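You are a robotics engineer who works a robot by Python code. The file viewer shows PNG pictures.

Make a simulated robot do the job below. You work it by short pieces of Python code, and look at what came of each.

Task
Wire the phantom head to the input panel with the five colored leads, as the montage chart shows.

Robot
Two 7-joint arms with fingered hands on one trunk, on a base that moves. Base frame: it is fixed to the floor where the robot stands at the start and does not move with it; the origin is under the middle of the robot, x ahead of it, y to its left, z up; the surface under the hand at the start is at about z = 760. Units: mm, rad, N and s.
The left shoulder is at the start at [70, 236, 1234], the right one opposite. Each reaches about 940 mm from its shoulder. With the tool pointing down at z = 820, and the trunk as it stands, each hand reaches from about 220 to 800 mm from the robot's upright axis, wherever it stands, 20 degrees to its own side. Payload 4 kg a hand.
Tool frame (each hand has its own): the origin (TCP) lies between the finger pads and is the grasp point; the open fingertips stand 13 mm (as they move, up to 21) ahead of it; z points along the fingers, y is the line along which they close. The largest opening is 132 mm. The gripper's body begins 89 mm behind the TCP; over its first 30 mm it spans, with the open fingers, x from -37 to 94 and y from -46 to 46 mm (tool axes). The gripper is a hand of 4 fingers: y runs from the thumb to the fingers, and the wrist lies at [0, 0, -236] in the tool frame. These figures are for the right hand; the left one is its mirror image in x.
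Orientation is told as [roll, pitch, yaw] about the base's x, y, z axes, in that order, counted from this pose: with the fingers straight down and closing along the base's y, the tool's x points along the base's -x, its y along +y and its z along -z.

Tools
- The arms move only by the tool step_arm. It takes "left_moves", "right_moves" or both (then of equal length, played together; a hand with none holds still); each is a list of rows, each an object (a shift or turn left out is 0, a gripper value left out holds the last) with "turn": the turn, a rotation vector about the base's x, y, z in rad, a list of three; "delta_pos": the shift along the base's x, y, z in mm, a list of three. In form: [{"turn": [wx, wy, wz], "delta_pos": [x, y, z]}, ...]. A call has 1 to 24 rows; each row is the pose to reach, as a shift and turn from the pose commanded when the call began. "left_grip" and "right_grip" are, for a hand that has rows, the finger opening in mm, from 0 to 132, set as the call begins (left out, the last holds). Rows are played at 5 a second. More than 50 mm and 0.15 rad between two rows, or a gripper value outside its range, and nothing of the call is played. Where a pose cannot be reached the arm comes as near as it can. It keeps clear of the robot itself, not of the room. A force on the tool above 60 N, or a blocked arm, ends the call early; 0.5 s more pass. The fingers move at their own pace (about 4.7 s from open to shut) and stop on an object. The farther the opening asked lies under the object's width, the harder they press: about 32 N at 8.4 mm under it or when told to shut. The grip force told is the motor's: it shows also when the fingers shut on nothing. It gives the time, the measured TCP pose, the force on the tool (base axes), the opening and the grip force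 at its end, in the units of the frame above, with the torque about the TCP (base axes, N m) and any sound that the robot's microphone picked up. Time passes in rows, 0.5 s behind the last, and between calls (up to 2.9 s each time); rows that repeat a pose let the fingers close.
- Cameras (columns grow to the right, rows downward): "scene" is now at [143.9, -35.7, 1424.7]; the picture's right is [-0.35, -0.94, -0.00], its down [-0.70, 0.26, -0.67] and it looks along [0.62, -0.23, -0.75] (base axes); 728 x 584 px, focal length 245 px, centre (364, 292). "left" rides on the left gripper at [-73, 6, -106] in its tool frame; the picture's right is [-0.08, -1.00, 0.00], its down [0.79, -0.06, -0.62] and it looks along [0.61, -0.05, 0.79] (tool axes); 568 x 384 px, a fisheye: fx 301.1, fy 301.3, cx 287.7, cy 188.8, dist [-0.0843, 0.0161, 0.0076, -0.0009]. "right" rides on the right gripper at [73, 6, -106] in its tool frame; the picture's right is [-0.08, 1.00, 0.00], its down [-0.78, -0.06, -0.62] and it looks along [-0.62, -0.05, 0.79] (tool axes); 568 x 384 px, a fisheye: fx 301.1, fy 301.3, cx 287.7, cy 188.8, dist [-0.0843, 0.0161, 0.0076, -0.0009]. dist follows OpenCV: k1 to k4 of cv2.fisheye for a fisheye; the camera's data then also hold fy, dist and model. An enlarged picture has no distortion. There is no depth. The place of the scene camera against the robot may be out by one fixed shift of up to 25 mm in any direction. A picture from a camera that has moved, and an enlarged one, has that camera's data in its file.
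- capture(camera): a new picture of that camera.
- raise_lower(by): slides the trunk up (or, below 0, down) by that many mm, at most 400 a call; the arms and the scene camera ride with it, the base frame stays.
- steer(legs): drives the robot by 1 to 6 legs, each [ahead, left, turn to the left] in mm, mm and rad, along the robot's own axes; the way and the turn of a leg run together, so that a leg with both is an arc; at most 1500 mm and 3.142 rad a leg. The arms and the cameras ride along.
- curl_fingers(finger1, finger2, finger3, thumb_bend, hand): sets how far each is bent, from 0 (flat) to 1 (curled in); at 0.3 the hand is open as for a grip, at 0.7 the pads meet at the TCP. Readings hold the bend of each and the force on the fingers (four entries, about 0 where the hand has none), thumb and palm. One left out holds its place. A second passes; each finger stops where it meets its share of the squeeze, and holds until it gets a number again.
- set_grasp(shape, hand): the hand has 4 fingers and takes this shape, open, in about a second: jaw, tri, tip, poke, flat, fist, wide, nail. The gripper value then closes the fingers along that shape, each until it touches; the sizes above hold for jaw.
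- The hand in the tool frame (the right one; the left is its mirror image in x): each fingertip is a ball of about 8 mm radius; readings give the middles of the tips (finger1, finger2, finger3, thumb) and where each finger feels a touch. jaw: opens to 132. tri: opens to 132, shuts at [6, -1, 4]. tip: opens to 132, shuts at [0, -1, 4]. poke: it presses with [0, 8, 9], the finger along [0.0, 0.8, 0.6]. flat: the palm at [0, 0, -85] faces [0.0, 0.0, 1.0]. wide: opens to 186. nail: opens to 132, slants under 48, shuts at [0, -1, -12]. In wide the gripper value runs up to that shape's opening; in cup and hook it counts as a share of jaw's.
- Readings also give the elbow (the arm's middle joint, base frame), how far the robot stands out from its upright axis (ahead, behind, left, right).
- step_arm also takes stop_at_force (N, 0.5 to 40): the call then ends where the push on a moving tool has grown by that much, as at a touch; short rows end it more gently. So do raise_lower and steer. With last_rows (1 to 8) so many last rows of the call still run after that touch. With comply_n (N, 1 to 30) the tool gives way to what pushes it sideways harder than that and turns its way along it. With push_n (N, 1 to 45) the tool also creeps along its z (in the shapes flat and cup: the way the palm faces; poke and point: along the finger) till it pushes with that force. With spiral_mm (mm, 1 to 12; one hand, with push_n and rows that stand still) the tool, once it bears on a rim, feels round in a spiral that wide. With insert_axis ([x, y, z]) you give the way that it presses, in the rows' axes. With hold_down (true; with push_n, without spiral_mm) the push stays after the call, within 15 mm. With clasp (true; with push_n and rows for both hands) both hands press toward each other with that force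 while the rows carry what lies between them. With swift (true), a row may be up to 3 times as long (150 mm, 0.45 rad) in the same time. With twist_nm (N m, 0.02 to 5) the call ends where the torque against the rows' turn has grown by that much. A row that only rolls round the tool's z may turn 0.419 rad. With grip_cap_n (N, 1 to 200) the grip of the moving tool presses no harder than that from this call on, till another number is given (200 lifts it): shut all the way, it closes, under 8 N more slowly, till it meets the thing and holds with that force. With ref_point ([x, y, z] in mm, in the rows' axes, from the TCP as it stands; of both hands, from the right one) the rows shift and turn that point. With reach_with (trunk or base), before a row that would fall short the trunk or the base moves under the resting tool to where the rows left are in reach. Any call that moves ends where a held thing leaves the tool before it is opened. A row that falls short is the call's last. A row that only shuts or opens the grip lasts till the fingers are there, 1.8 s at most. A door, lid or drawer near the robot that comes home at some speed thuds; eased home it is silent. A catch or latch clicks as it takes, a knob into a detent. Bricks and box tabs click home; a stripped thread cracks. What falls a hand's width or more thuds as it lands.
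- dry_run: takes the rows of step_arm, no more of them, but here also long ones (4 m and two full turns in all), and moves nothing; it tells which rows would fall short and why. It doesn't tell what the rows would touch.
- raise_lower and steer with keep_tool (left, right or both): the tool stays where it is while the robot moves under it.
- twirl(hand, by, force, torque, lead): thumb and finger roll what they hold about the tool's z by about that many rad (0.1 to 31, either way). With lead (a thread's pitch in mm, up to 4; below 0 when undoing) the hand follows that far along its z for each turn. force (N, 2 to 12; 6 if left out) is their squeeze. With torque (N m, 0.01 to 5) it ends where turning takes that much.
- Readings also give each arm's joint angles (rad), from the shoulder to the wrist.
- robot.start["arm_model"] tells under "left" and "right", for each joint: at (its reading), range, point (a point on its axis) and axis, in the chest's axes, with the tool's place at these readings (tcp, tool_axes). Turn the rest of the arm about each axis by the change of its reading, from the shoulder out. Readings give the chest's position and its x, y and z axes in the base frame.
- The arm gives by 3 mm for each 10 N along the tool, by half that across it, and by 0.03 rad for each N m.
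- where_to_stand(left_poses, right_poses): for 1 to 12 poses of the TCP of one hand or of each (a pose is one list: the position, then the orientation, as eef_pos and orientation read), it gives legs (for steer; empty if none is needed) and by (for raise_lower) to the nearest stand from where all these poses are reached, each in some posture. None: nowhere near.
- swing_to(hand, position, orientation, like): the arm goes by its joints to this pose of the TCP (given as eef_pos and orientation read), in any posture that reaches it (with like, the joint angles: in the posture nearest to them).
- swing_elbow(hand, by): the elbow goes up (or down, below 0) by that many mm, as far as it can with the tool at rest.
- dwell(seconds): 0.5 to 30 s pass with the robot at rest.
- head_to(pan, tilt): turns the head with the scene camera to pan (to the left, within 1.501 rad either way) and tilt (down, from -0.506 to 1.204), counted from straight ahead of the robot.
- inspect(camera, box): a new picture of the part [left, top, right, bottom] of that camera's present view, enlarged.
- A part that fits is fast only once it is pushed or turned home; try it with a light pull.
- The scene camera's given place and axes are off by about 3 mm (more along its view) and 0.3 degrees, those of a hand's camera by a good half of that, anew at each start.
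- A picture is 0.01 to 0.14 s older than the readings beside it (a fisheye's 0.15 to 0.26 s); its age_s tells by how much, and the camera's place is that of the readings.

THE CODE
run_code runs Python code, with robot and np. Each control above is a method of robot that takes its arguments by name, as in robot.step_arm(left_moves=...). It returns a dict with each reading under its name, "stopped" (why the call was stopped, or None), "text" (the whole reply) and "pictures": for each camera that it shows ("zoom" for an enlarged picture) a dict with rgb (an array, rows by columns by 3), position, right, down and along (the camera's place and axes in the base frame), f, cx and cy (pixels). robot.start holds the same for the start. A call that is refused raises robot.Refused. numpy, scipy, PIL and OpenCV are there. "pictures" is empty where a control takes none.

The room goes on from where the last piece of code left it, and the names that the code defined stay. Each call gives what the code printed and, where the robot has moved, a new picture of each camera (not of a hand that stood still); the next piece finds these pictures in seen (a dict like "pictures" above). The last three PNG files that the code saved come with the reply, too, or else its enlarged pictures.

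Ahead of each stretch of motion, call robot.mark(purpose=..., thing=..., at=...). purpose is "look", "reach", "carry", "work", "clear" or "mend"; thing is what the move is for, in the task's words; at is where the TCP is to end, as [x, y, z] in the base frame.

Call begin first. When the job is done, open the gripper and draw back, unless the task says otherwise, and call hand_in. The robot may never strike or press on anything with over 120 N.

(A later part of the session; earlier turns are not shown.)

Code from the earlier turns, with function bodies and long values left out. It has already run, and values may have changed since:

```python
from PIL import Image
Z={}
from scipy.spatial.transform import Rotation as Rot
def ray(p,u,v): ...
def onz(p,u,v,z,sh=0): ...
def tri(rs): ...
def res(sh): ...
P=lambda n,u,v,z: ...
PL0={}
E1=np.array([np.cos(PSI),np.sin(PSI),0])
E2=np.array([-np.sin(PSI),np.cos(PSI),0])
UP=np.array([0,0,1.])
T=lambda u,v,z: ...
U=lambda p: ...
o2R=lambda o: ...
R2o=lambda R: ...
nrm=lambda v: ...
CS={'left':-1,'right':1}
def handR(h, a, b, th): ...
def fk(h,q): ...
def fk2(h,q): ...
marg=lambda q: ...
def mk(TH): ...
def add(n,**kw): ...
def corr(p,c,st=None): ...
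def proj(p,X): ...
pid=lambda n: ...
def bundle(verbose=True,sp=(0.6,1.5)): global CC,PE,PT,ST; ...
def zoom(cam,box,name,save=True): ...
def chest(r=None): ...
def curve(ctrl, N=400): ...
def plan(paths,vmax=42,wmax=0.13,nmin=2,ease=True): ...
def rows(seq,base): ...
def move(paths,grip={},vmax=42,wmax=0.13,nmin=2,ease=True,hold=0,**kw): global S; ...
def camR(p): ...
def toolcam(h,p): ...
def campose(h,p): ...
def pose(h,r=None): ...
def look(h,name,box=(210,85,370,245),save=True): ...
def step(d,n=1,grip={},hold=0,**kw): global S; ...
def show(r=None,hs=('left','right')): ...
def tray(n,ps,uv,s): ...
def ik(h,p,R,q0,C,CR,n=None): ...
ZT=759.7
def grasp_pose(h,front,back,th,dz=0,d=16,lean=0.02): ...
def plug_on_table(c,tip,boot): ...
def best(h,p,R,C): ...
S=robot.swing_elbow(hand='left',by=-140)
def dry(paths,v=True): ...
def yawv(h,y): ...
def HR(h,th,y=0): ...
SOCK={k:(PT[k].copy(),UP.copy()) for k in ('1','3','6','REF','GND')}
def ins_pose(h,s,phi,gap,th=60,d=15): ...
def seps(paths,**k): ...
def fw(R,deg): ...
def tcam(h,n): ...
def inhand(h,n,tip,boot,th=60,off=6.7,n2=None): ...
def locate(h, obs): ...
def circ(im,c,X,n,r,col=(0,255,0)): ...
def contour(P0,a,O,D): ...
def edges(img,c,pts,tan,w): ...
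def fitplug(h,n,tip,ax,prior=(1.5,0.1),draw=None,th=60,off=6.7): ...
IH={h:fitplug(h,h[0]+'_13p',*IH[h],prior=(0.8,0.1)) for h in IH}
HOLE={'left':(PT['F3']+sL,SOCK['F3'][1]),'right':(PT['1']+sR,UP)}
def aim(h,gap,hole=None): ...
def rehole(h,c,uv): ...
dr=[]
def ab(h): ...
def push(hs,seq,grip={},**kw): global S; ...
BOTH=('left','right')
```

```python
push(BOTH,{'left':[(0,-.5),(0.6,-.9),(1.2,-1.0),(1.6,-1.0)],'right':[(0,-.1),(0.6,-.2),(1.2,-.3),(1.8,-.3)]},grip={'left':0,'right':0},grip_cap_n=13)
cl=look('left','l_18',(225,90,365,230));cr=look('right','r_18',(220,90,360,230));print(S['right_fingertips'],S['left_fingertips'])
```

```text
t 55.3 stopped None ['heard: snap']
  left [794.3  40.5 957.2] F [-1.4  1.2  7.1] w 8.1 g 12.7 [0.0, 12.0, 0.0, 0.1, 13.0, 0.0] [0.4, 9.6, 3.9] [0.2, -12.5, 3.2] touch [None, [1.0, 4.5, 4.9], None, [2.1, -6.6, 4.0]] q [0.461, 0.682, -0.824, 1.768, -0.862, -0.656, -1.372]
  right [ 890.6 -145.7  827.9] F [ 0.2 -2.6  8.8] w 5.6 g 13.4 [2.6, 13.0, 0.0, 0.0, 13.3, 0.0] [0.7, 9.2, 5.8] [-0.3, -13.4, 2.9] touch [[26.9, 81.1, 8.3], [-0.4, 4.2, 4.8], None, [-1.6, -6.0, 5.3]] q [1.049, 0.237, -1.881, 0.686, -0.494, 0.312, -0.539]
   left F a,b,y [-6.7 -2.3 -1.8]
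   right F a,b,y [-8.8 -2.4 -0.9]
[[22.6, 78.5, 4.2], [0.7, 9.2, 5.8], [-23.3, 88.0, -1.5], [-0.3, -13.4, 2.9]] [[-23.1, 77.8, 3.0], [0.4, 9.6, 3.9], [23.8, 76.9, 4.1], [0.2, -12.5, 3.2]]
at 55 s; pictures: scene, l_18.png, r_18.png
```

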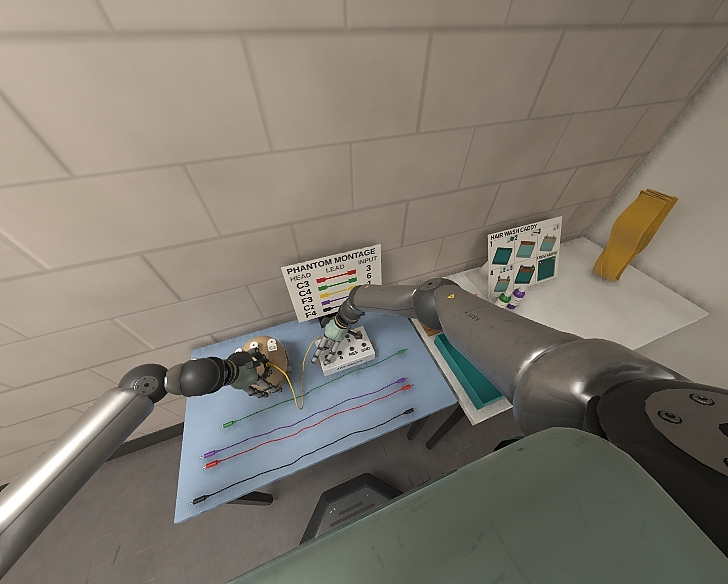

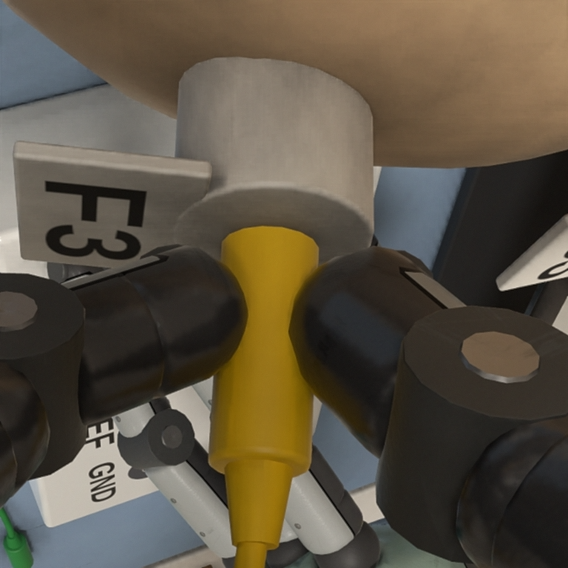

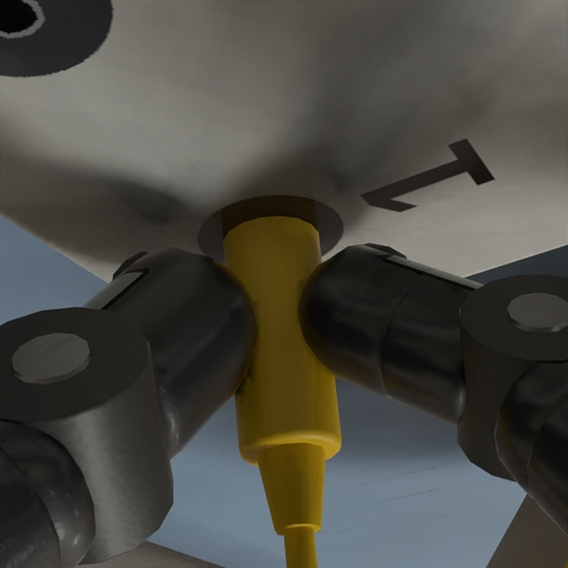

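```python
push(BOTH,[(0.8,-.3),(1.5,-.4),(1.5,-.4),(-0.8,-.5),(-2.7,-.5)])
cl=look('left','l_19',(225,90,365,230));cr=look('right','r_19',(220,90,360,230))
```

```text
t 56.6 stopped None []
  left [794.3  41.  957.1] F [-0.3  0.4  1.6] w 7.6 g 11.6 [0.1, 10.8, 0.0, 0.0, 11.6, 0.0] [0.4, 9.6, 3.9] [0.2, -12.5, 3.2] touch [None, [1.4, 4.4, 4.7], None, [1.6, -6.8, 3.8]] q [0.461, 0.686, -0.824, 1.775, -0.867, -0.66, -1.365]
  right [ 890.4 -145.8  827.7] F [ 0.6 -0.8  5.7] w 5.6 g 13.1 [1.5, 12.4, 0.0, 0.0, 13.1, 0.0] [0.7, 9.2, 5.8] [-0.3, -13.4, 2.9] touch [[27.1, 80.1, 9.6], [-1.2, 4.5, 4.7], None, [-2.0, -6.0, 4.9]] q [1.051, 0.246, -1.878, 0.703, -0.497, 0.302, -0.536]
   left F a,b,y [-1.5 -0.7 -0.4]
   right F a,b,y [-5.7 -0.5 -0.6]
at 57 s; pictures: scene, l_19.png, r_19.png
```

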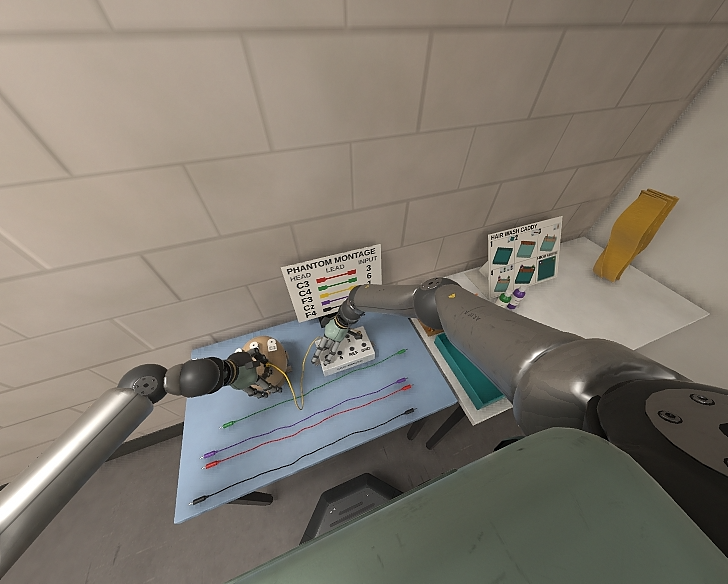

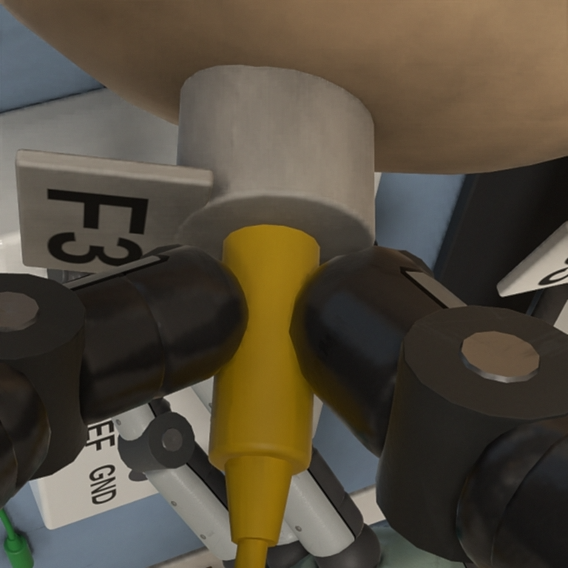

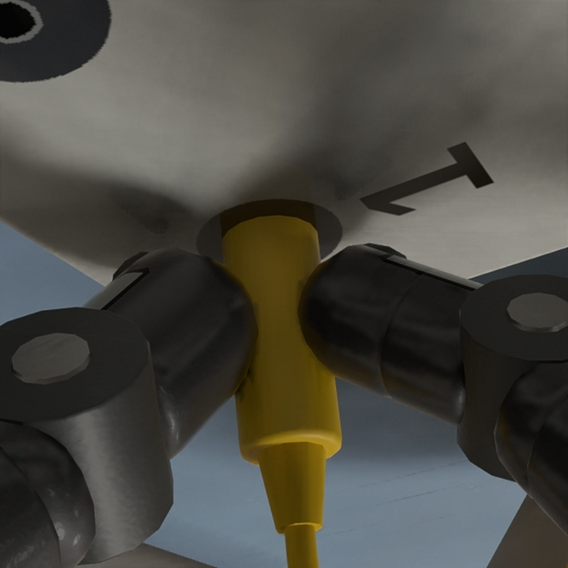

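```python
push(BOTH,{'left':[(-1,0),(-2,0)],'right':[(-2.3,0),(-4.5,0)]})
cl=look('left','l_20',(225,90,365,230),False);cr=look('right','r_20',(220,90,360,230),False)
def pair(*ns,name='pair.png'): Image.fromarray(np.hstack([Z[n]['rgb'][:568] for n in ns])).save(name)
pair('l_20','r_20')
```

```text
t 57.4 stopped None []
  left [794.4  40.3 957.6] F [ 1.4  0.2 -1.8] w 6.6 g 9.2 [0.0, 4.3, 0.0, 0.1, 4.9, 0.0] [-0.6, 9.8, 4.7] [0.2, -13.8, 3.7] touch [None, [1.6, 3.4, 5.5], None, [2.2, -7.7, 5.3]] q [0.459, 0.689, -0.822, 1.784, -0.873, -0.661, -1.358]
  right [ 889.4 -144.6  828.5] F [-0.4 -0.4 -2.7] w 4.7 g 7.8 [0.2, 8.6, 0.0, 0.0, 9.1, 0.0] [0.7, 9.2, 5.8] [-0.5, -12.9, 4.5] touch [None, [-2.4, 4.2, 5.2], None, [-2.5, -6.7, 4.5]] q [1.054, 0.258, -1.874, 0.73, -0.499, 0.286, -0.536]
   left F a,b,y [ 2.2  0.2 -0.5]
   right F a,b,y [ 2.7 -0.5  0.1]
at 57 s; pictures: scene, pair.png
```

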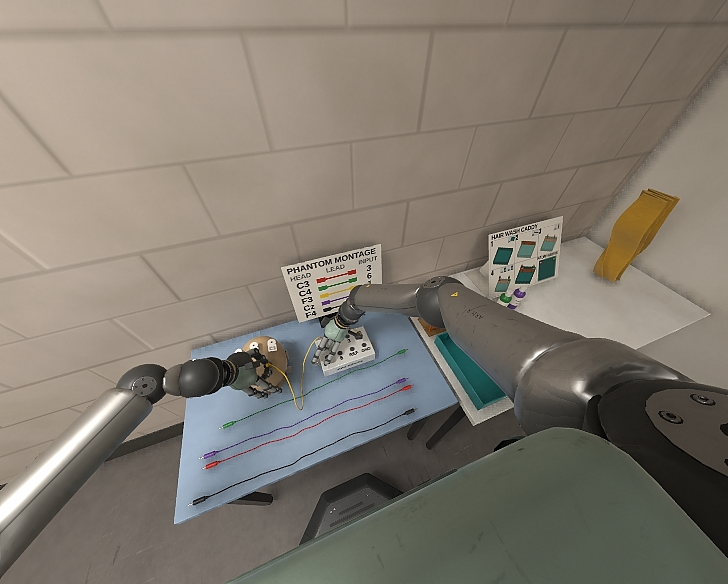

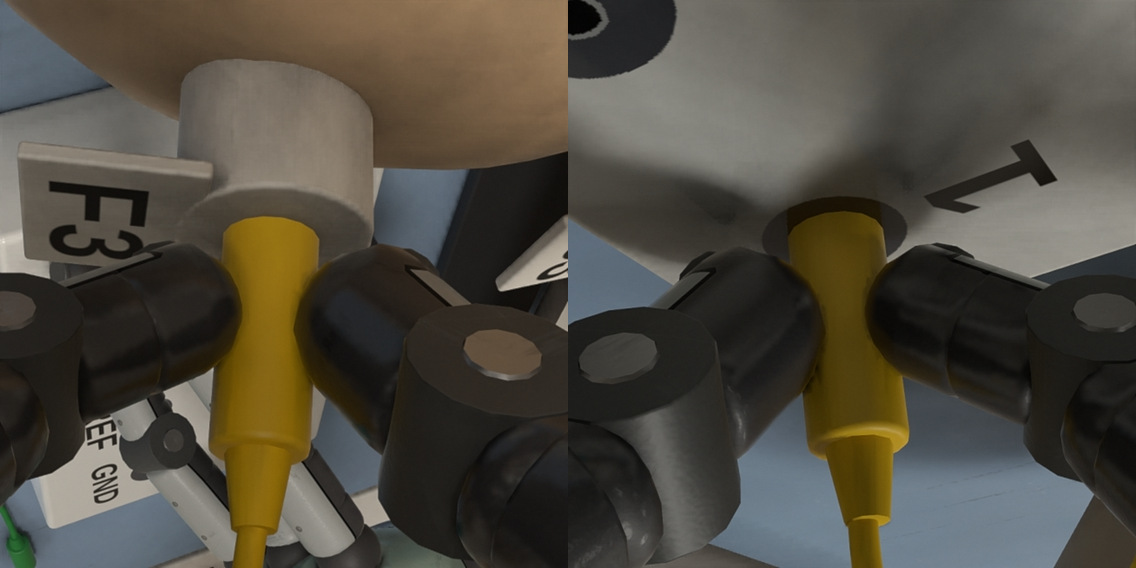

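```python
def move(paths,grip={},vmax=42,wmax=0.13,nmin=2,ease=True,hold=0,wait=0,**kw):
    global S
    pl=plan(paths,vmax,wmax,nmin,ease);pl={h:[pose(h)]*wait+v+[v[-1]]*hold for h,v in pl.items()}
    return play(pl,grip,**kw)
def play(pl,grip={},**kw):
    global S
    n=len(next(iter(pl.values())));base={h:pose(h) for h in pl};nc=-(-n//24);per=-(-n//nc)
    for i in range(0,n,per):
        a={h+'_moves':rows(pl[h][i:i+per],base[h]) for h in pl}
        if i==0:a.update({h+'_grip':g for h,g in grip.items()})
        S=robot.step_arm(**a,**kw)
        if S['stopped']:break
        base={h:pl[h][i:i+per][-1] for h in pl}
    show(hs=list(pl))
    for h in pl:
        p,R=pose(h);print('  err',h,U(p-pl[h][-1][0]).round(1),U(Rot.from_matrix(R@pl[h][-1][1].T).as_rotvec()),'rows',n)
    return S
def back(h,db,dn):
    p,R=pose(h);A,B=ab(h);return p-B*db-A*dn,R
def fb_of(k):
    a=nrm((PL0[k][0]-PL0[k][3])*[1,1,0]);t=PT[k].copy();t[2]=ZT+6;return t-14*a,t-42*a
G={'left':grasp_pose('left',*fb_of('rL'),0,dz=18,d=13,lean=.03),'right':grasp_pose('right',*fb_of('rR'),0,dz=18,d=13,lean=.03)}
paths={'left':[back('left',35,45),(T(690,190,990),fw(HR('left',-15,0),12)),(G['left'][0]+UP*50,G['left'][1]),G['left']],
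'right':[back('right',35,50),(T(770,-290,910),HR('right',-12,-8)),(G['right'][0]+UP*45,G['right'][1]),G['right']]}
robot.mark(purpose='reach',thing='red lead',at=list(G['left'][0]-UP*18))
if 'every' in dry(paths):
    move(paths,grip={'left':18,'right':18},wait=3,vmax=36,grip_cap_n=200)
    cl=look('left','l_21',(180,60,400,280));cr=look('right','r_21',(180,60,400,280))
```

```text
rows 12 every row is in reach
t 62.2 stopped None []
  left [644.8 262.3 792.2] F [ 0.8 -0.1  0. ] w 16.6 g 0.0 [0.0, 0.0, 0.1, 0.1, 0.0, 0.0] [-0.2, 17.1, 4.9] [-0.4, -18.5, 4.0] touch None q [0.316, 0.874, -0.925, 1.513, -0.965, -0.628, -1.405]
  right [ 643.7 -378.9  794.7] F [ 0.1 -0.6  1. ] w 20.2 g 0.1 [0.0, 0.0, 0.0, 0.1, 0.1, 0.0] [0.5, 17.2, 5.5] [0.1, -18.6, 3.1] touch None q [1.124, 0.81, -2.168, 1.585, -0.609, -0.335, -0.855]
  err left [-1.9 -3.   0.2] [-0.005 -0.005 -0.001] rows 17
  err right [-1.9 -0.1  2.7] [ 0.004 -0.004 -0.006] rows 17
at 62 s; pictures: scene, right, left, l_21.png, r_21.png
```

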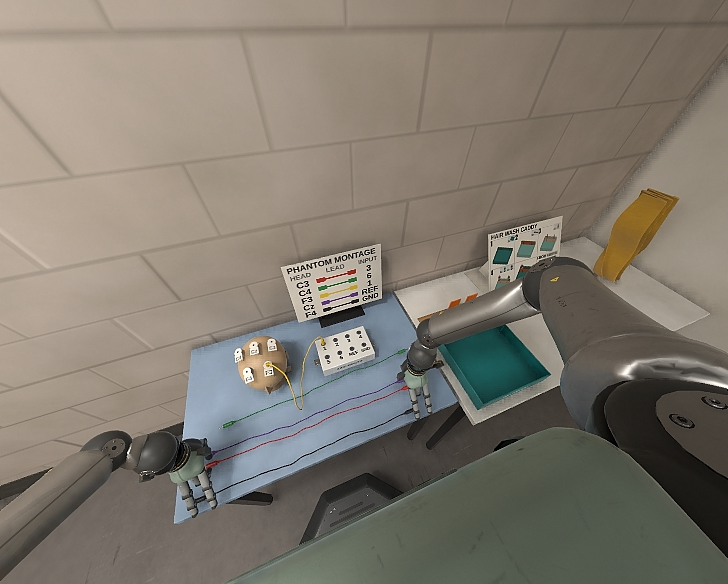

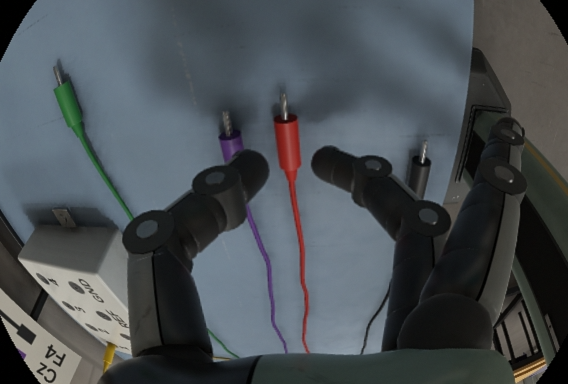

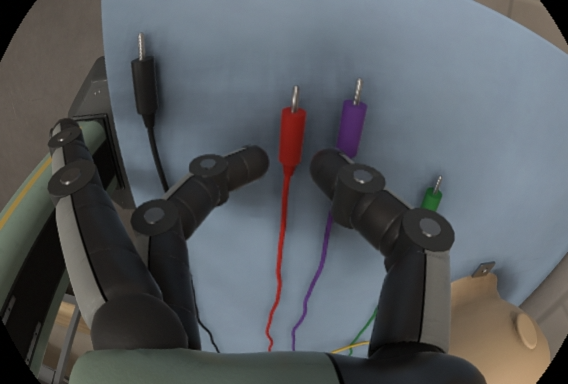

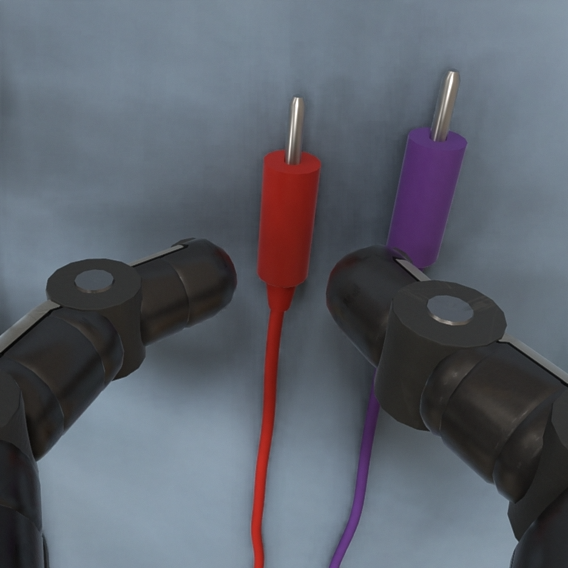

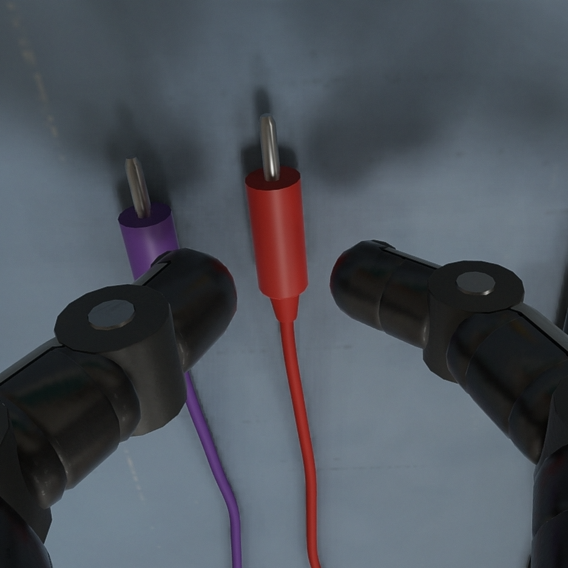

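```python
FB={'left':plug_on_table(cl,(299,98),(279,307)),'right':plug_on_table(cr,(267,115),(286.5,319))}
G={h:grasp_pose(h,*FB[h],0,dz=0,d=14,lean=.03) for h in FB}
move({h:[(G[h][0]+UP*9-E1*1,G[h][1]),(G[h][0]+UP*3-E1*3,G[h][1]),(G[h][0]-E1*4.5,G[h][1])] for h in G},vmax=6)
if not S['stopped'] and all(S[h+'_force'][2]<9 for h in BOTH):
    step({h:UP*np.clip((S[h+'_force'][2]-3)/3,-1,2) for h in BOTH},n=1,hold=3,grip={'left':0,'right':0},grip_cap_n=5)
cl=look('left','l_22',save=False);cr=look('right','r_22',save=False);pair('l_22','r_22')
```

```text
plug [647.8 267.5 765.7] len 50.5 dir [0.003 1.    0.   ]
plug [ 647.2 -375.1  765.7] len 52.5 dir [-0.006 -1.     0.   ]
t 63.9 stopped None []
  left [641.7 264.6 774. ] F [ 0.9 -0.1  2. ] w 16.8 g 0.1 [0.0, 0.7, 0.0, 0.1, 0.9, 0.0] [0.0, 16.0, 5.6] [-0.4, -18.5, 4.0] touch [None, [2.8, 15.0, 14.3], None, [2.7, -20.1, 14.2]] q [0.314, 0.846, -0.946, 1.452, -0.922, -0.627, -1.449]
  right [ 640.6 -373.7  773.8] F [-1.4  0.2  5.7] w 20.2 g 2.5 [0.0, 4.8, 0.0, 0.0, 0.0, 0.0] [-0.6, 15.2, 3.1] [0.1, -18.6, 3.1] touch [None, [-0.9, 14.6, 13.2], None, None] q [1.079, 0.763, -2.168, 1.517, -0.586, -0.328, -0.866]
  err left [-0.5 -2.9 -0. ] [ 0.005  0.003 -0.001] rows 6
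  err right [-1.   1.4 -0.2] [-0.004  0.002 -0.001] rows 6
t 66.5 stopped None []
  left [642.6 265.  774.9] F [0.3 0.1 3. ] w 5.5 g 5.0 [0.0, 6.9, 0.0, 0.1, 6.3, 0.0] [-0.6, 11.8, 4.8] [0.6, -12.1, 3.7] touch [None, [-0.1, 6.6, 8.3], None, [1.0, -7.8, 7.8]] q [0.314, 0.846, -0.946, 1.452, -0.922, -0.627, -1.449]
  right [ 639.4 -374.3  773. ] F [0.5 0.1 1.4] w 13.5 g 5.0 [0.0, 2.8, 0.0, 0.0, 3.4, 0.0] [-0.3, 10.4, 4.2] [0.4, -13.9, 2.9] touch [None, [-0.4, 3.9, 5.3], None, [0.0, -7.2, 4.6]] q [1.079, 0.763, -2.168, 1.52, -0.585, -0.332, -0.866]
at 67 s; pictures: scene, right, left, pair.png
```

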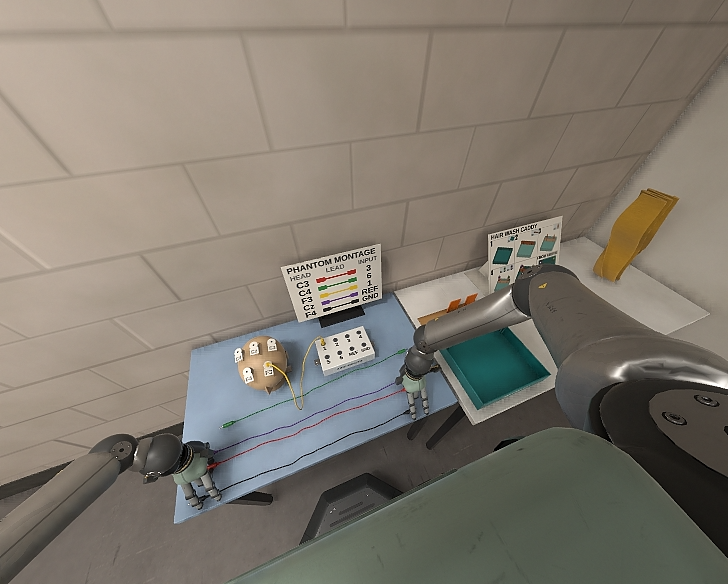

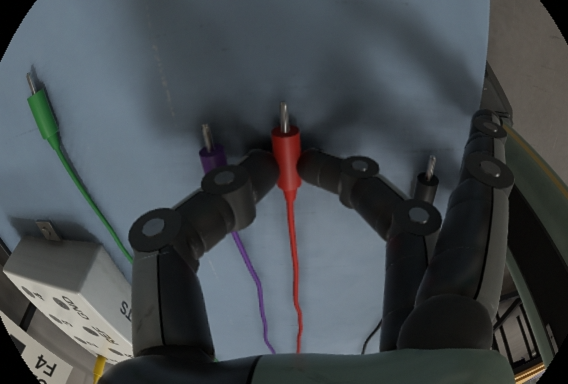

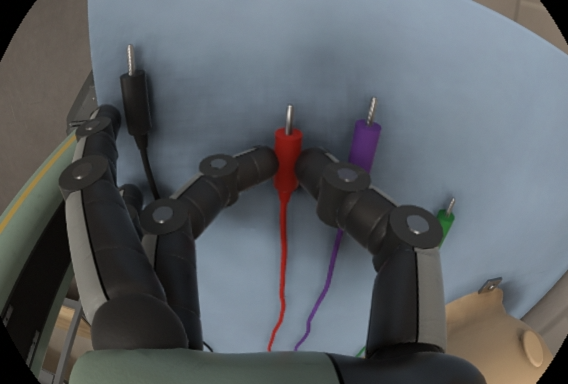

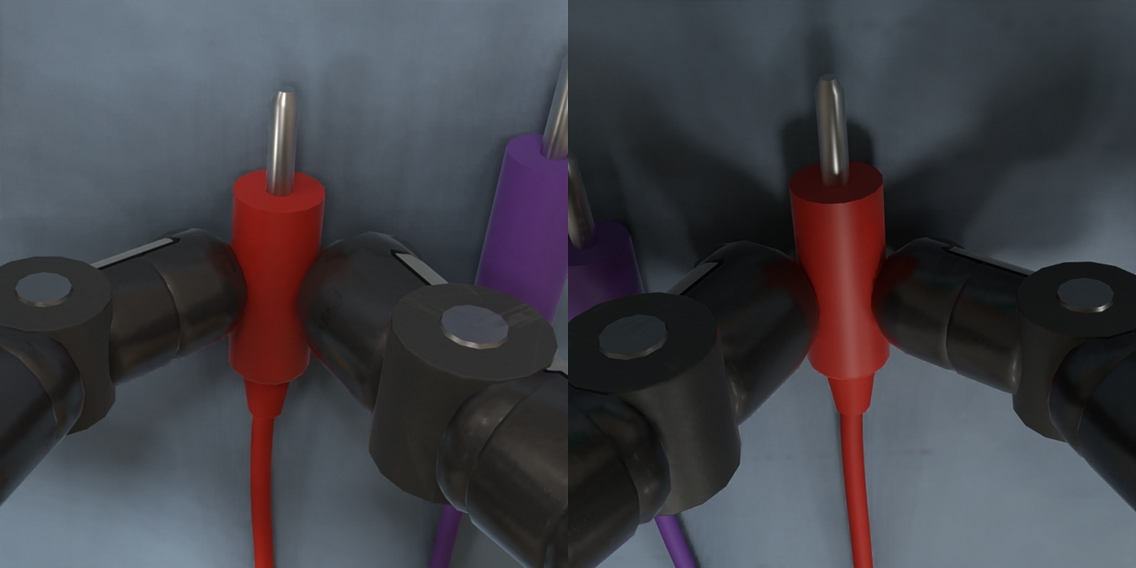

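```python
def stpose(h,c,th,yaw,dz,lean=.025):
    a=yawv(h,yaw);c=np.array(c,float);return grasp_pose(h,c+14*a,c-14*a,np.radians(th),dz=dz,d=14,lean=lean)
sm=lambda t:(lambda s:s*s*(3-2*s))(np.clip(t,0,1))
def to_station(st,n1=5,n2=11,ov=2,yaw1=8,th1=60,lift=1.5):
    pl={}
    for h in st:
        p,R=pose(h);c0=p+R@np.array([0,-1,4.2]);a=CS[h]*R[:,0];y0=np.degrees(np.arctan2(a@E1,-CS[h]*a@E2));n=n1+n2-ov;seq=[]
        for i in range(1,n+1):
            s=sm(i/n1);t=sm((i-n1+ov)/n2)
            seq.append(stpose(h,c0+(st[h]-c0)*s,th1*t,y0+(yaw1-y0)*s,lift if t<.85 else (0.3 if i<n else -0.6)))
        pl[h]=seq
    return pl
def dry2(pl):
    t=robot.dry_run(**{h+'_moves':rows(pl[h],pose(h)) for h in pl})['text'];t=' | '.join(l[:170] for l in t.split('\n') if 'fingertips at' not in l);print(t);return t
STN={'left':T(606,236,0),'right':T(606,-400,0)}
pl=to_station(STN)
robot.mark(purpose='carry',thing='red lead',at=list(pl['left'][-1][0]))
if 'every' in dry2(pl):
    play(pl)
    cl=look('left','l_23',save=False);cr=look('right','r_23',save=False);pair('l_23','r_23')
```

```text
every row is in reach
t 69.7 stopped None []
  left [603.4 229.6 772.2] F [ 0.4 -0.7 10.7] w 5.3 g 5.2 [0.0, 7.3, 0.0, 0.0, 8.5, 0.1] [0.7, 10.6, 4.8] [0.1, -11.2, 3.9] touch [None, [2.3, 6.3, 6.2], None, [1.7, -4.8, 4.3]] q [0.363, 0.243, -1.241, 0.937, -0.916, -1.803, -1.251]
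  right [ 603.  -395.5  771.1] F [-0.1 -0.   6.8] w 13.6 g 4.6 [0.0, 4.9, 0.1, 0.0, 5.1, 0.0] [0.6, 9.2, 3.4] [0.4, -13.9, 2.9] touch [None, [-2.5, 3.5, 4.9], None, [-3.0, -8.1, 4.4]] q [0.717, -0.122, -2.508, 0.616, -1.47, -0.522, -0.255]
  err left [-1.  -3.   1.2] [ 0.004 -0.008 -0.001] rows 14
  err right [-1.5  1.1  0.1] [-0.002  0.007  0.005] rows 14
at 70 s; pictures: scene, right, left, pair.png
```

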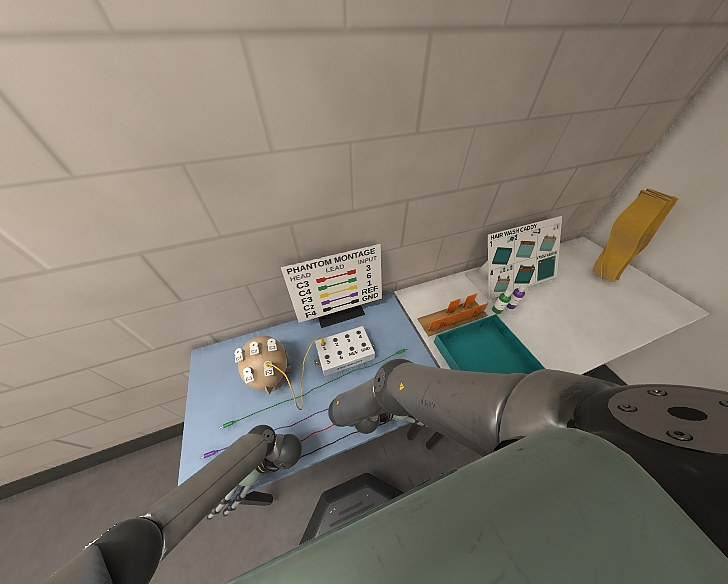

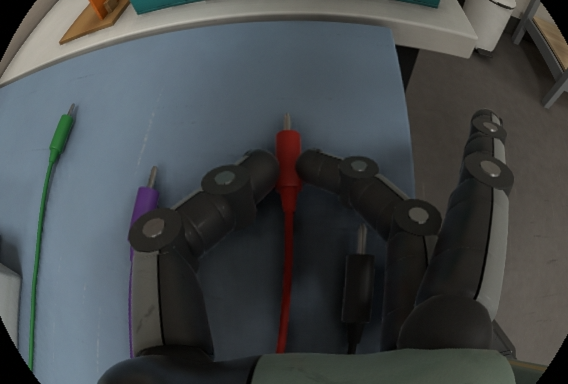

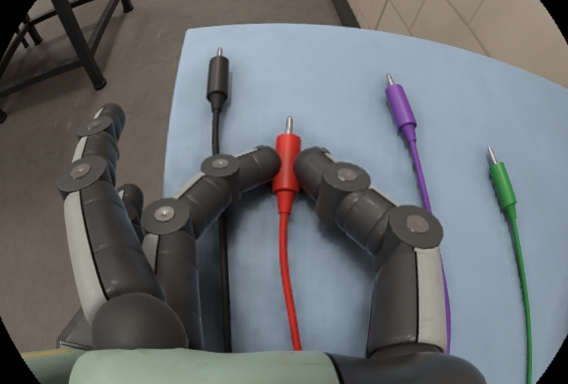

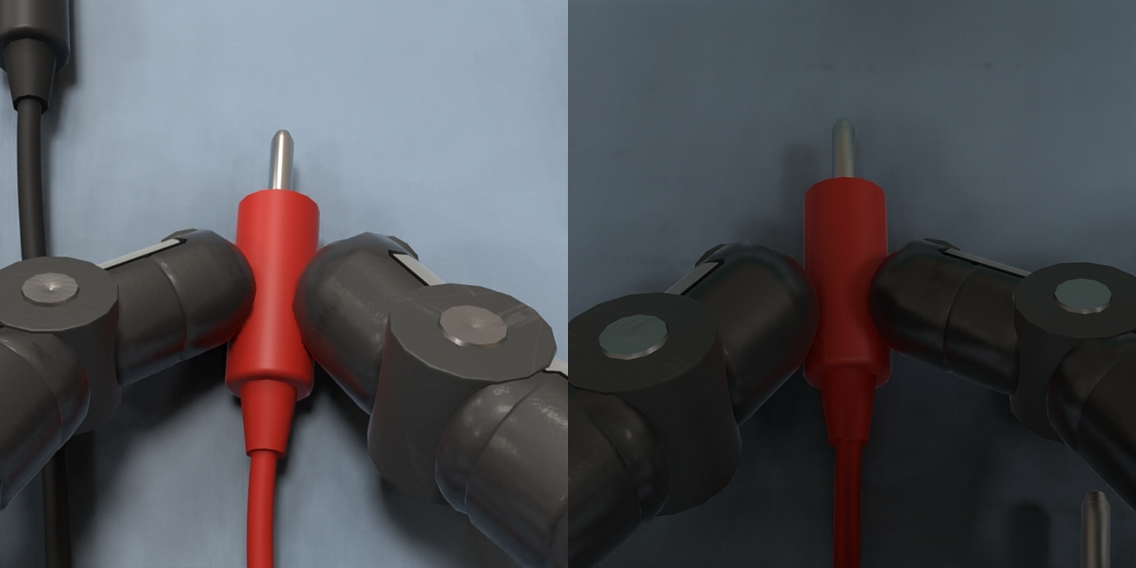

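```python
robot.mark(purpose='reach',thing='red lead',at=list(pose('left')[0]))
step({'left':UP*0.3,'right':-UP*0.3},n=1,hold=2,grip={'left':18,'right':18})
step({h:UP*np.clip((S[h+'_force'][2]-5.5)/3,-1.5,2) for h in BOTH},n=1,hold=3,grip={'left':0,'right':0},grip_cap_n=5)
cl=look('left','l_24',save=False);cr=look('right','r_24',save=False);pair('l_24','r_24')
```

```text
t 72.6 stopped None []
  left [603.2 233.4 770.3] F [ 1.  -0.7  4.8] w 18.1 g 0.0 [0.1, 0.1, 0.0, 0.0, 5.0, 0.0] [0.2, 11.2, 2.8] [-0.2, -18.2, 2.5] touch [None, None, None, [6.2, -20.7, 13.5]] q [0.365, 0.246, -1.25, 0.939, -0.915, -1.794, -1.246]
  right [ 604.  -396.9  770.5] F [-1.6 -0.4  8.8] w 17.5 g 0.0 [0.0, 0.1, 0.0, 0.1, 8.9, 0.1] [0.2, 12.1, 3.5] [0.1, -15.4, 3.0] touch [None, None, None, [-4.5, -17.1, 13.3]] q [0.709, -0.127, -2.512, 0.597, -1.47, -0.522, -0.257]
t 74.0 stopped None []
  left [606.5 232.1 770.7] F [ 3.1 -0.4  9.6] w 7.3 g 5.3 [0.1, 4.1, 0.0, 0.0, 12.4, 0.1] [-0.7, 9.8, 5.0] [-0.3, -15.4, 3.8] touch [None, [0.9, 4.4, 6.4], None, [5.4, -13.7, 12.7]] q [0.365, 0.246, -1.253, 0.939, -0.913, -1.796, -1.244]
  right [ 603.5 -396.1  771.4] F [1.1 2.1 7. ] w 6.2 g 4.6 [0.1, 5.0, 0.0, 0.1, 11.1, 0.0] [0.3, 9.9, 5.0] [0.3, -13.9, 3.2] touch [None, [-2.0, 3.5, 5.7], None, [-3.4, -12.7, 10.1]] q [0.714, -0.126, -2.51, 0.609, -1.473, -0.524, -0.251]
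at 74 s; pictures: scene, right, pair.png
```

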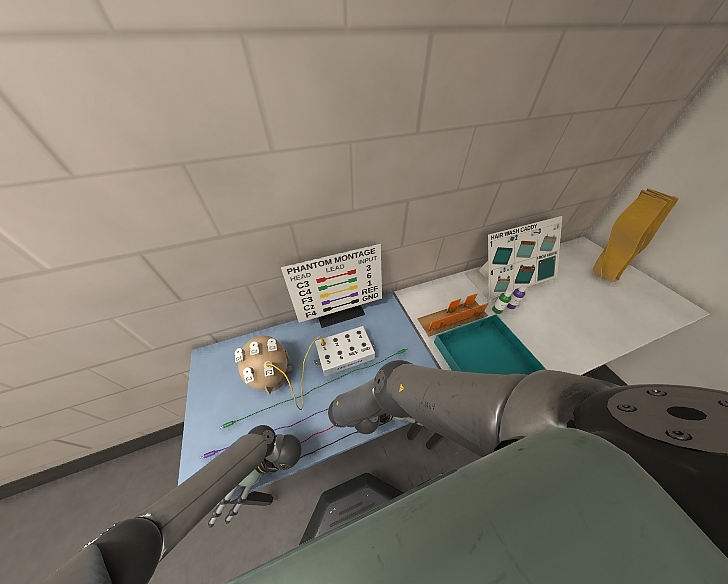

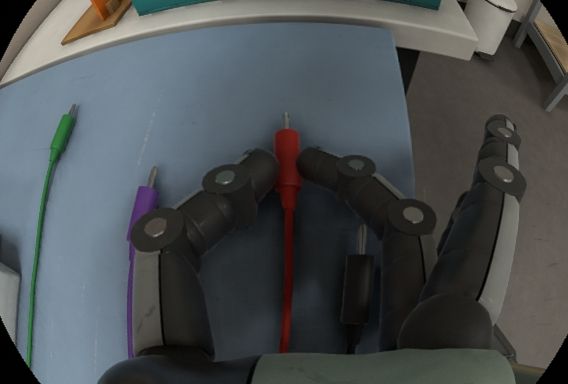

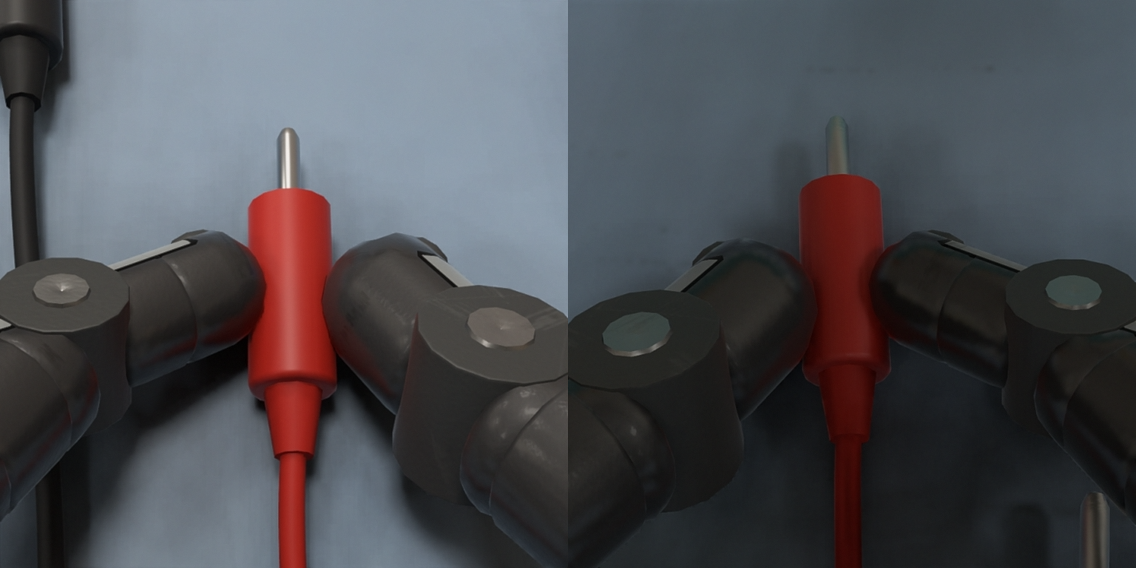

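```python
def ins_pose(h,s,phi,gap,th=60,d=15):
    p,n=SOCK[s];p=p+OFS[h];b=CS[h]*E2*np.cos(np.radians(phi))+E1*np.sin(np.radians(phi));R=handR(h,-n,b,np.radians(th))
    b=nrm(b-n*(n@b));return p+n*(gap+14+d)-b*4.2-R@np.array([0,-1.5,5.]),R
OFS={'left':T(0,1.5,0.5),'right':T(-2,0.5,3)}
def handcaps(h):
    s=CS[h];c=[]
    for x in (23.5,-23.5):
        for t in ((103,-13.6),(78,4)): c.append(((x,33,-85),(x,)+t,9,'outer'))
    for g in (1,-1): c+=[((0,g*17,4),(0,g*38,-8),10,'dist'),((0,g*38,-8),(0,g*58,-33),11,'mid'),((0,g*58,-33),(0,g*33,-85),11,'prox')]
    c+=[((s*80,-15,-112),(s*80,27,-112),17,'cam'),((0,0,-125),(0,0,-240),47,'palm'),((-s*48,0,-108),(-s*48,0,-145),9,'blk')]
    return c
def clearance(h,ps,done):
    out=(1e9,)
    for i,(p,R) in enumerate(ps):
        for a,b,r,nm in handcaps(h):
            X=p+np.linspace(a,b,12)@R.T
            for k in done:
                Y=SOCK[k][0]+np.outer(np.linspace(0,50,11),SOCK[k][1]);rr=np.where(np.linspace(0,50,11)<30,6,3)
                d=(np.linalg.norm(X[:,None]-Y[None],axis=2)-rr).min()-r
                if d<out[0]: out=(round(float(d),1),nm,k,i)
    return out
DONE=['F3','1']
for phi in (-45,-35,-25,0,40,50,60): print(phi,clearance('left',[ins_pose('left','C3',phi,0,d=16)],DONE),best('left',*ins_pose('left','C3',phi,0),chest()[0]))
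IH0={'left':inhand('left','l_24',(288,127),(293,455)),'right':inhand('right','r_24',(268.5,116),(281,438))}
IL,IR=ins_pose('left','C3',-30,14,d=16.5),ins_pose('right','3',25,14,d=18)
paths={'left':[(T(606,226,800),HR('left',48,12)),(T(620,215,870),fw(HR('left',20,5),20)),(T(680,160,1080),fw(HR('left',-12,5),22)),(T(850,70,1130),fw(HR('left',-15,22),18)),(ins_pose('left','C3',-30,90)[0]+E1*25,IL[1]),IL],
'right':[(T(604,-392,800),HR('right',42,7)),(T(608,-380,870),HR('right',18,5)),(T(680,-310,1090),HR('right',-15,-10)),(T(900,-250,1130),IR[1]),(T(965,-240,990),IR[1]),(IR[0]+T(15,0,35),IR[1]),IR]}
seps(paths,vmax=48,wmax=.14);dry(paths)
pl=plan(paths);print([clearance(h,pl[h],DONE) for h in BOTH])
```

```text
-45 (19.3, 'outer', 'F3', 0) [0.02, 0.24]
-35 (5.3, 'outer', 'F3', 0) [0.35, 0.17]
-25 (-2.4, 'outer', 'F3', 0) [0.38, 0.38]
0 (-11.7, 'outer', 'F3', 0) [0.48, 0.48]
40 (18.8, 'outer', 'F3', 0) [0.55, 0.58]
50 (27.4, 'outer', 'F3', 0) [0.54, 0.66]
60 (36.3, 'outer', 'F3', 0) [0.71, 0.71]
left tip [-11.5  -0.3  33.3] axis [-0.499  0.045  0.865] len 51.4
right tip [12.5 -0.9 35. ] axis [0.5   0.003 0.866] len 51.1
[((608, 231, 778), (605, -395, 777), 625), ((608, 228, 790), (605, -393, 787), 621), ((609, 225, 806), (605, -391, 802), 616), ((611, 223, 821), (605, -388, 821), 611), ((613, 220, 836), (607, -384, 843), 604), ((617, 217, 853), (613, -377, 875), 594), ((623, 212, 878), (624, -365, 915), 577), ((632, 204, 910), (637, -352, 958), 558), ((642, 195, 947), (652, -338, 1001), 535), ((653, 185, 984), (674, -323, 1040), 512), ((667, 174, 1019), (705, -308, 1073), 486), ((686, 160, 1051), (744, -294, 1096), 460), ((712, 145, 1077), (787, -281, 1109), 433), ((742, 128, 1096), (833, -269, 1114), 406), ((775, 110, 1108), (878, -257, 1108), 380), ((808, 89, 1115), (917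, -248, 1084), 355), ((840, 65, 1115), (940, -244, 1043), 332), ((865, 37, 1104), (949, -242, 997), 310), ((877, 11, 1079), (939, -241, 951), 289), ((879, 2, 1041), (914, -243, 910), 279), ((876, 5, 1011), (897, -243, 878), 282), ((873, 9, 996), (889, -243, 862), 286)]
rows 25 every row is in reach
[(4.7, 'outer', 'F3', 24), (69.7, 'outer', '1', 23)]
at 74 s; pictures: scene
```

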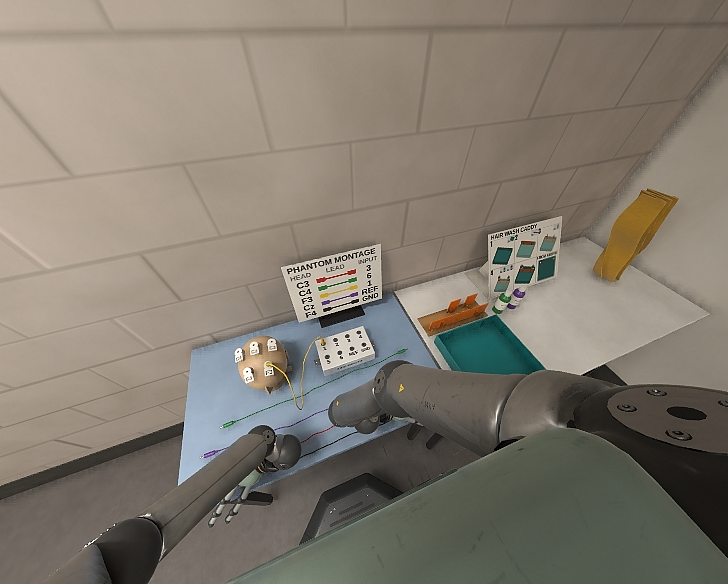

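```python
IL,IR=ins_pose('left','C3',47,12,d=16.5),ins_pose('right','3',25,12,d=18)
paths={'left':[(T(606,226,803),HR('left',48,12)),(T(620,210,870),fw(HR('left',20,5),20)),(T(660,110,1080),fw(HR('left',-12,-10),25)),(T(760,5,1160),fw(HR('left',-10,-35),22)),(T(890,-5,1150),IL[1]),(ins_pose('left','C3',47,60)[0],IL[1]),IL],
'right':[(T(604,-392,803),HR('right',42,7)),(T(608,-380,870),HR('right',18,5)),(T(660,-310,1080),fw(HR('right',-15,-10),12)),(T(780,-260,1165),fw(IR[1],8)),(T(940,-245,1155),IR[1]),(T(962,-240,980),IR[1]),(IR[0]+T(15,0,35),IR[1]),IR]}
seps(paths,vmax=48,wmax=.14)
def held(): 
    o=[(S[h+'_finger forces'][1]>1.2 and S[h+'_fingertips'][1][1]-S[h+'_fingertips'][3][1]>22.0) for h in BOTH];print('held',o);return all(o)
if 'every' in dry(paths):
    robot.mark(purpose='carry',thing='red lead',at=list(IL[0]))
    step({'left':(UP*10,-E1*0.04),'right':(UP*10,E1*0.05)},n=3)
    if held() and 'every' in dry(paths):
        move(paths,vmax=48,wmax=.14)
        cl=look('left','l_25',(215,60,385,230));cr=look('right','r_25',(205,60,375,230))
```

```text
[((608, 231, 779), (605, -395, 777), 625), ((608, 228, 792), (605, -393, 789), 621), ((609, 225, 808), (605, -391, 805), 615), ((611, 221, 824), (605, -388, 823), 609), ((613, 218, 838), (607, -384, 845), 601), ((617, 212, 855), (612, -376, 876), 588), ((621, 203, 879), (620, -365, 914), 569), ((627, 191, 907), (629, -352, 955), 545), ((633, 176, 940), (640, -337, 998), 516), ((640, 159, 976), (656, -322, 1040), 485), ((648, 142, 1011), (678, -306, 1080), 453), ((659, 122, 1045), (708, -290, 1113), 420), ((674, 101, 1076), (746, -275, 1138), 387), ((692, 77, 1103), (790, -263, 1154), 357), ((715, 52, 1124), (836, -255, 1160), 332), ((744, 29, 1141), (884, -250, 1156), 312), ((778, 11, 1152), (924, -246, 1133), 296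), ((816, 1, 1155), (947, -243, 1091), 284), ((856, -3, 1148), (953, -242, 1043), 278), ((877, -5, 1117), (953, -241, 995), 275), ((871, -6, 1077), (940, -241, 949), 276), ((864, -3, 1038), (915, -243, 909), 276), ((864, 3, 1007), (897, -243, 876), 280), ((866, 6, 992), (889, -243, 860), 283)]
rows 27 every row is in reach
t 75.1 stopped None []
  left [603.6 233.1 780.5] F [-0.6  0.3 -0.3] w 6.1 g 3.0 [0.1, 3.2, 0.0, 0.1, 3.1, 0.0] [-0.7, 9.8, 5.0] [-0.2, -13.7, 4.1] touch [None, [0.7, 4.3, 6.6], None, [2.1, -7.1, 5.6]] q [0.328, 0.293, -1.173, 1.045, -0.96, -1.829, -1.253]
  right [ 603.3 -395.8  780.3] F [ 0.7 -0.1  0.2] w 4.9 g 2.8 [0.0, 3.2, 0.0, 0.0, 3.4, 0.1] [-0.1, 9.8, 5.9] [0.2, -13.4, 4.9] touch [None, [-1.6, 5.5, 7.1], None, [-2.1, -6.5, 4.8]] q [0.822, -0.079, -2.548, 0.846, -1.464, -0.471, -0.131]
held [True, True]
rows 27 every row is in reach
t 79.5 stopped None ["left hand out of reach, approached as far as the arm can: row 12 (row 12: the arm would meet the robot's body; short by 5.0 mm and 0.017 rad)"]
  left [ 658.4  121.6 1045.6] F [ 0.3  0.7 -0.2] w 6.1 g 3.4 [0.0, 3.1, 0.0, 0.0, 2.8, 0.1] [-0.7, 9.8, 5.0] [-0.2, -13.7, 4.1] touch [None, [1.3, 3.9, 6.2], None, [2.2, -7.0, 5.0]] q [-0.389, -0.157, 0.002, 2.426, -0.065, -1.597, -3.03]
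  right [ 715.5 -286.7 1115.9] F [-0.3  0.2 -0.1] w 5.4 g 2.8 [0.0, 3.5, 0.0, 0.0, 3.6, 0.1] [-0.3, 11.2, 6.1] [0.1, -12.8, 2.2] touch [None, [-2.0, 4.6, 6.9], None, [-2.6, -6.6, 5.2]] q [1.635, 1.225, -1.873, 2.238, -0.894, -0.157, -0.386]
  err left [-207.2  115.1   53.4] [ 0.27   0.013 -0.549] rows 24
  err right [-173.6  -43.5  256.2] [-0.146 -0.134  0.125] rows 24
at 80 s; pictures: scene, right, left, l_25.png, r_25.png
```

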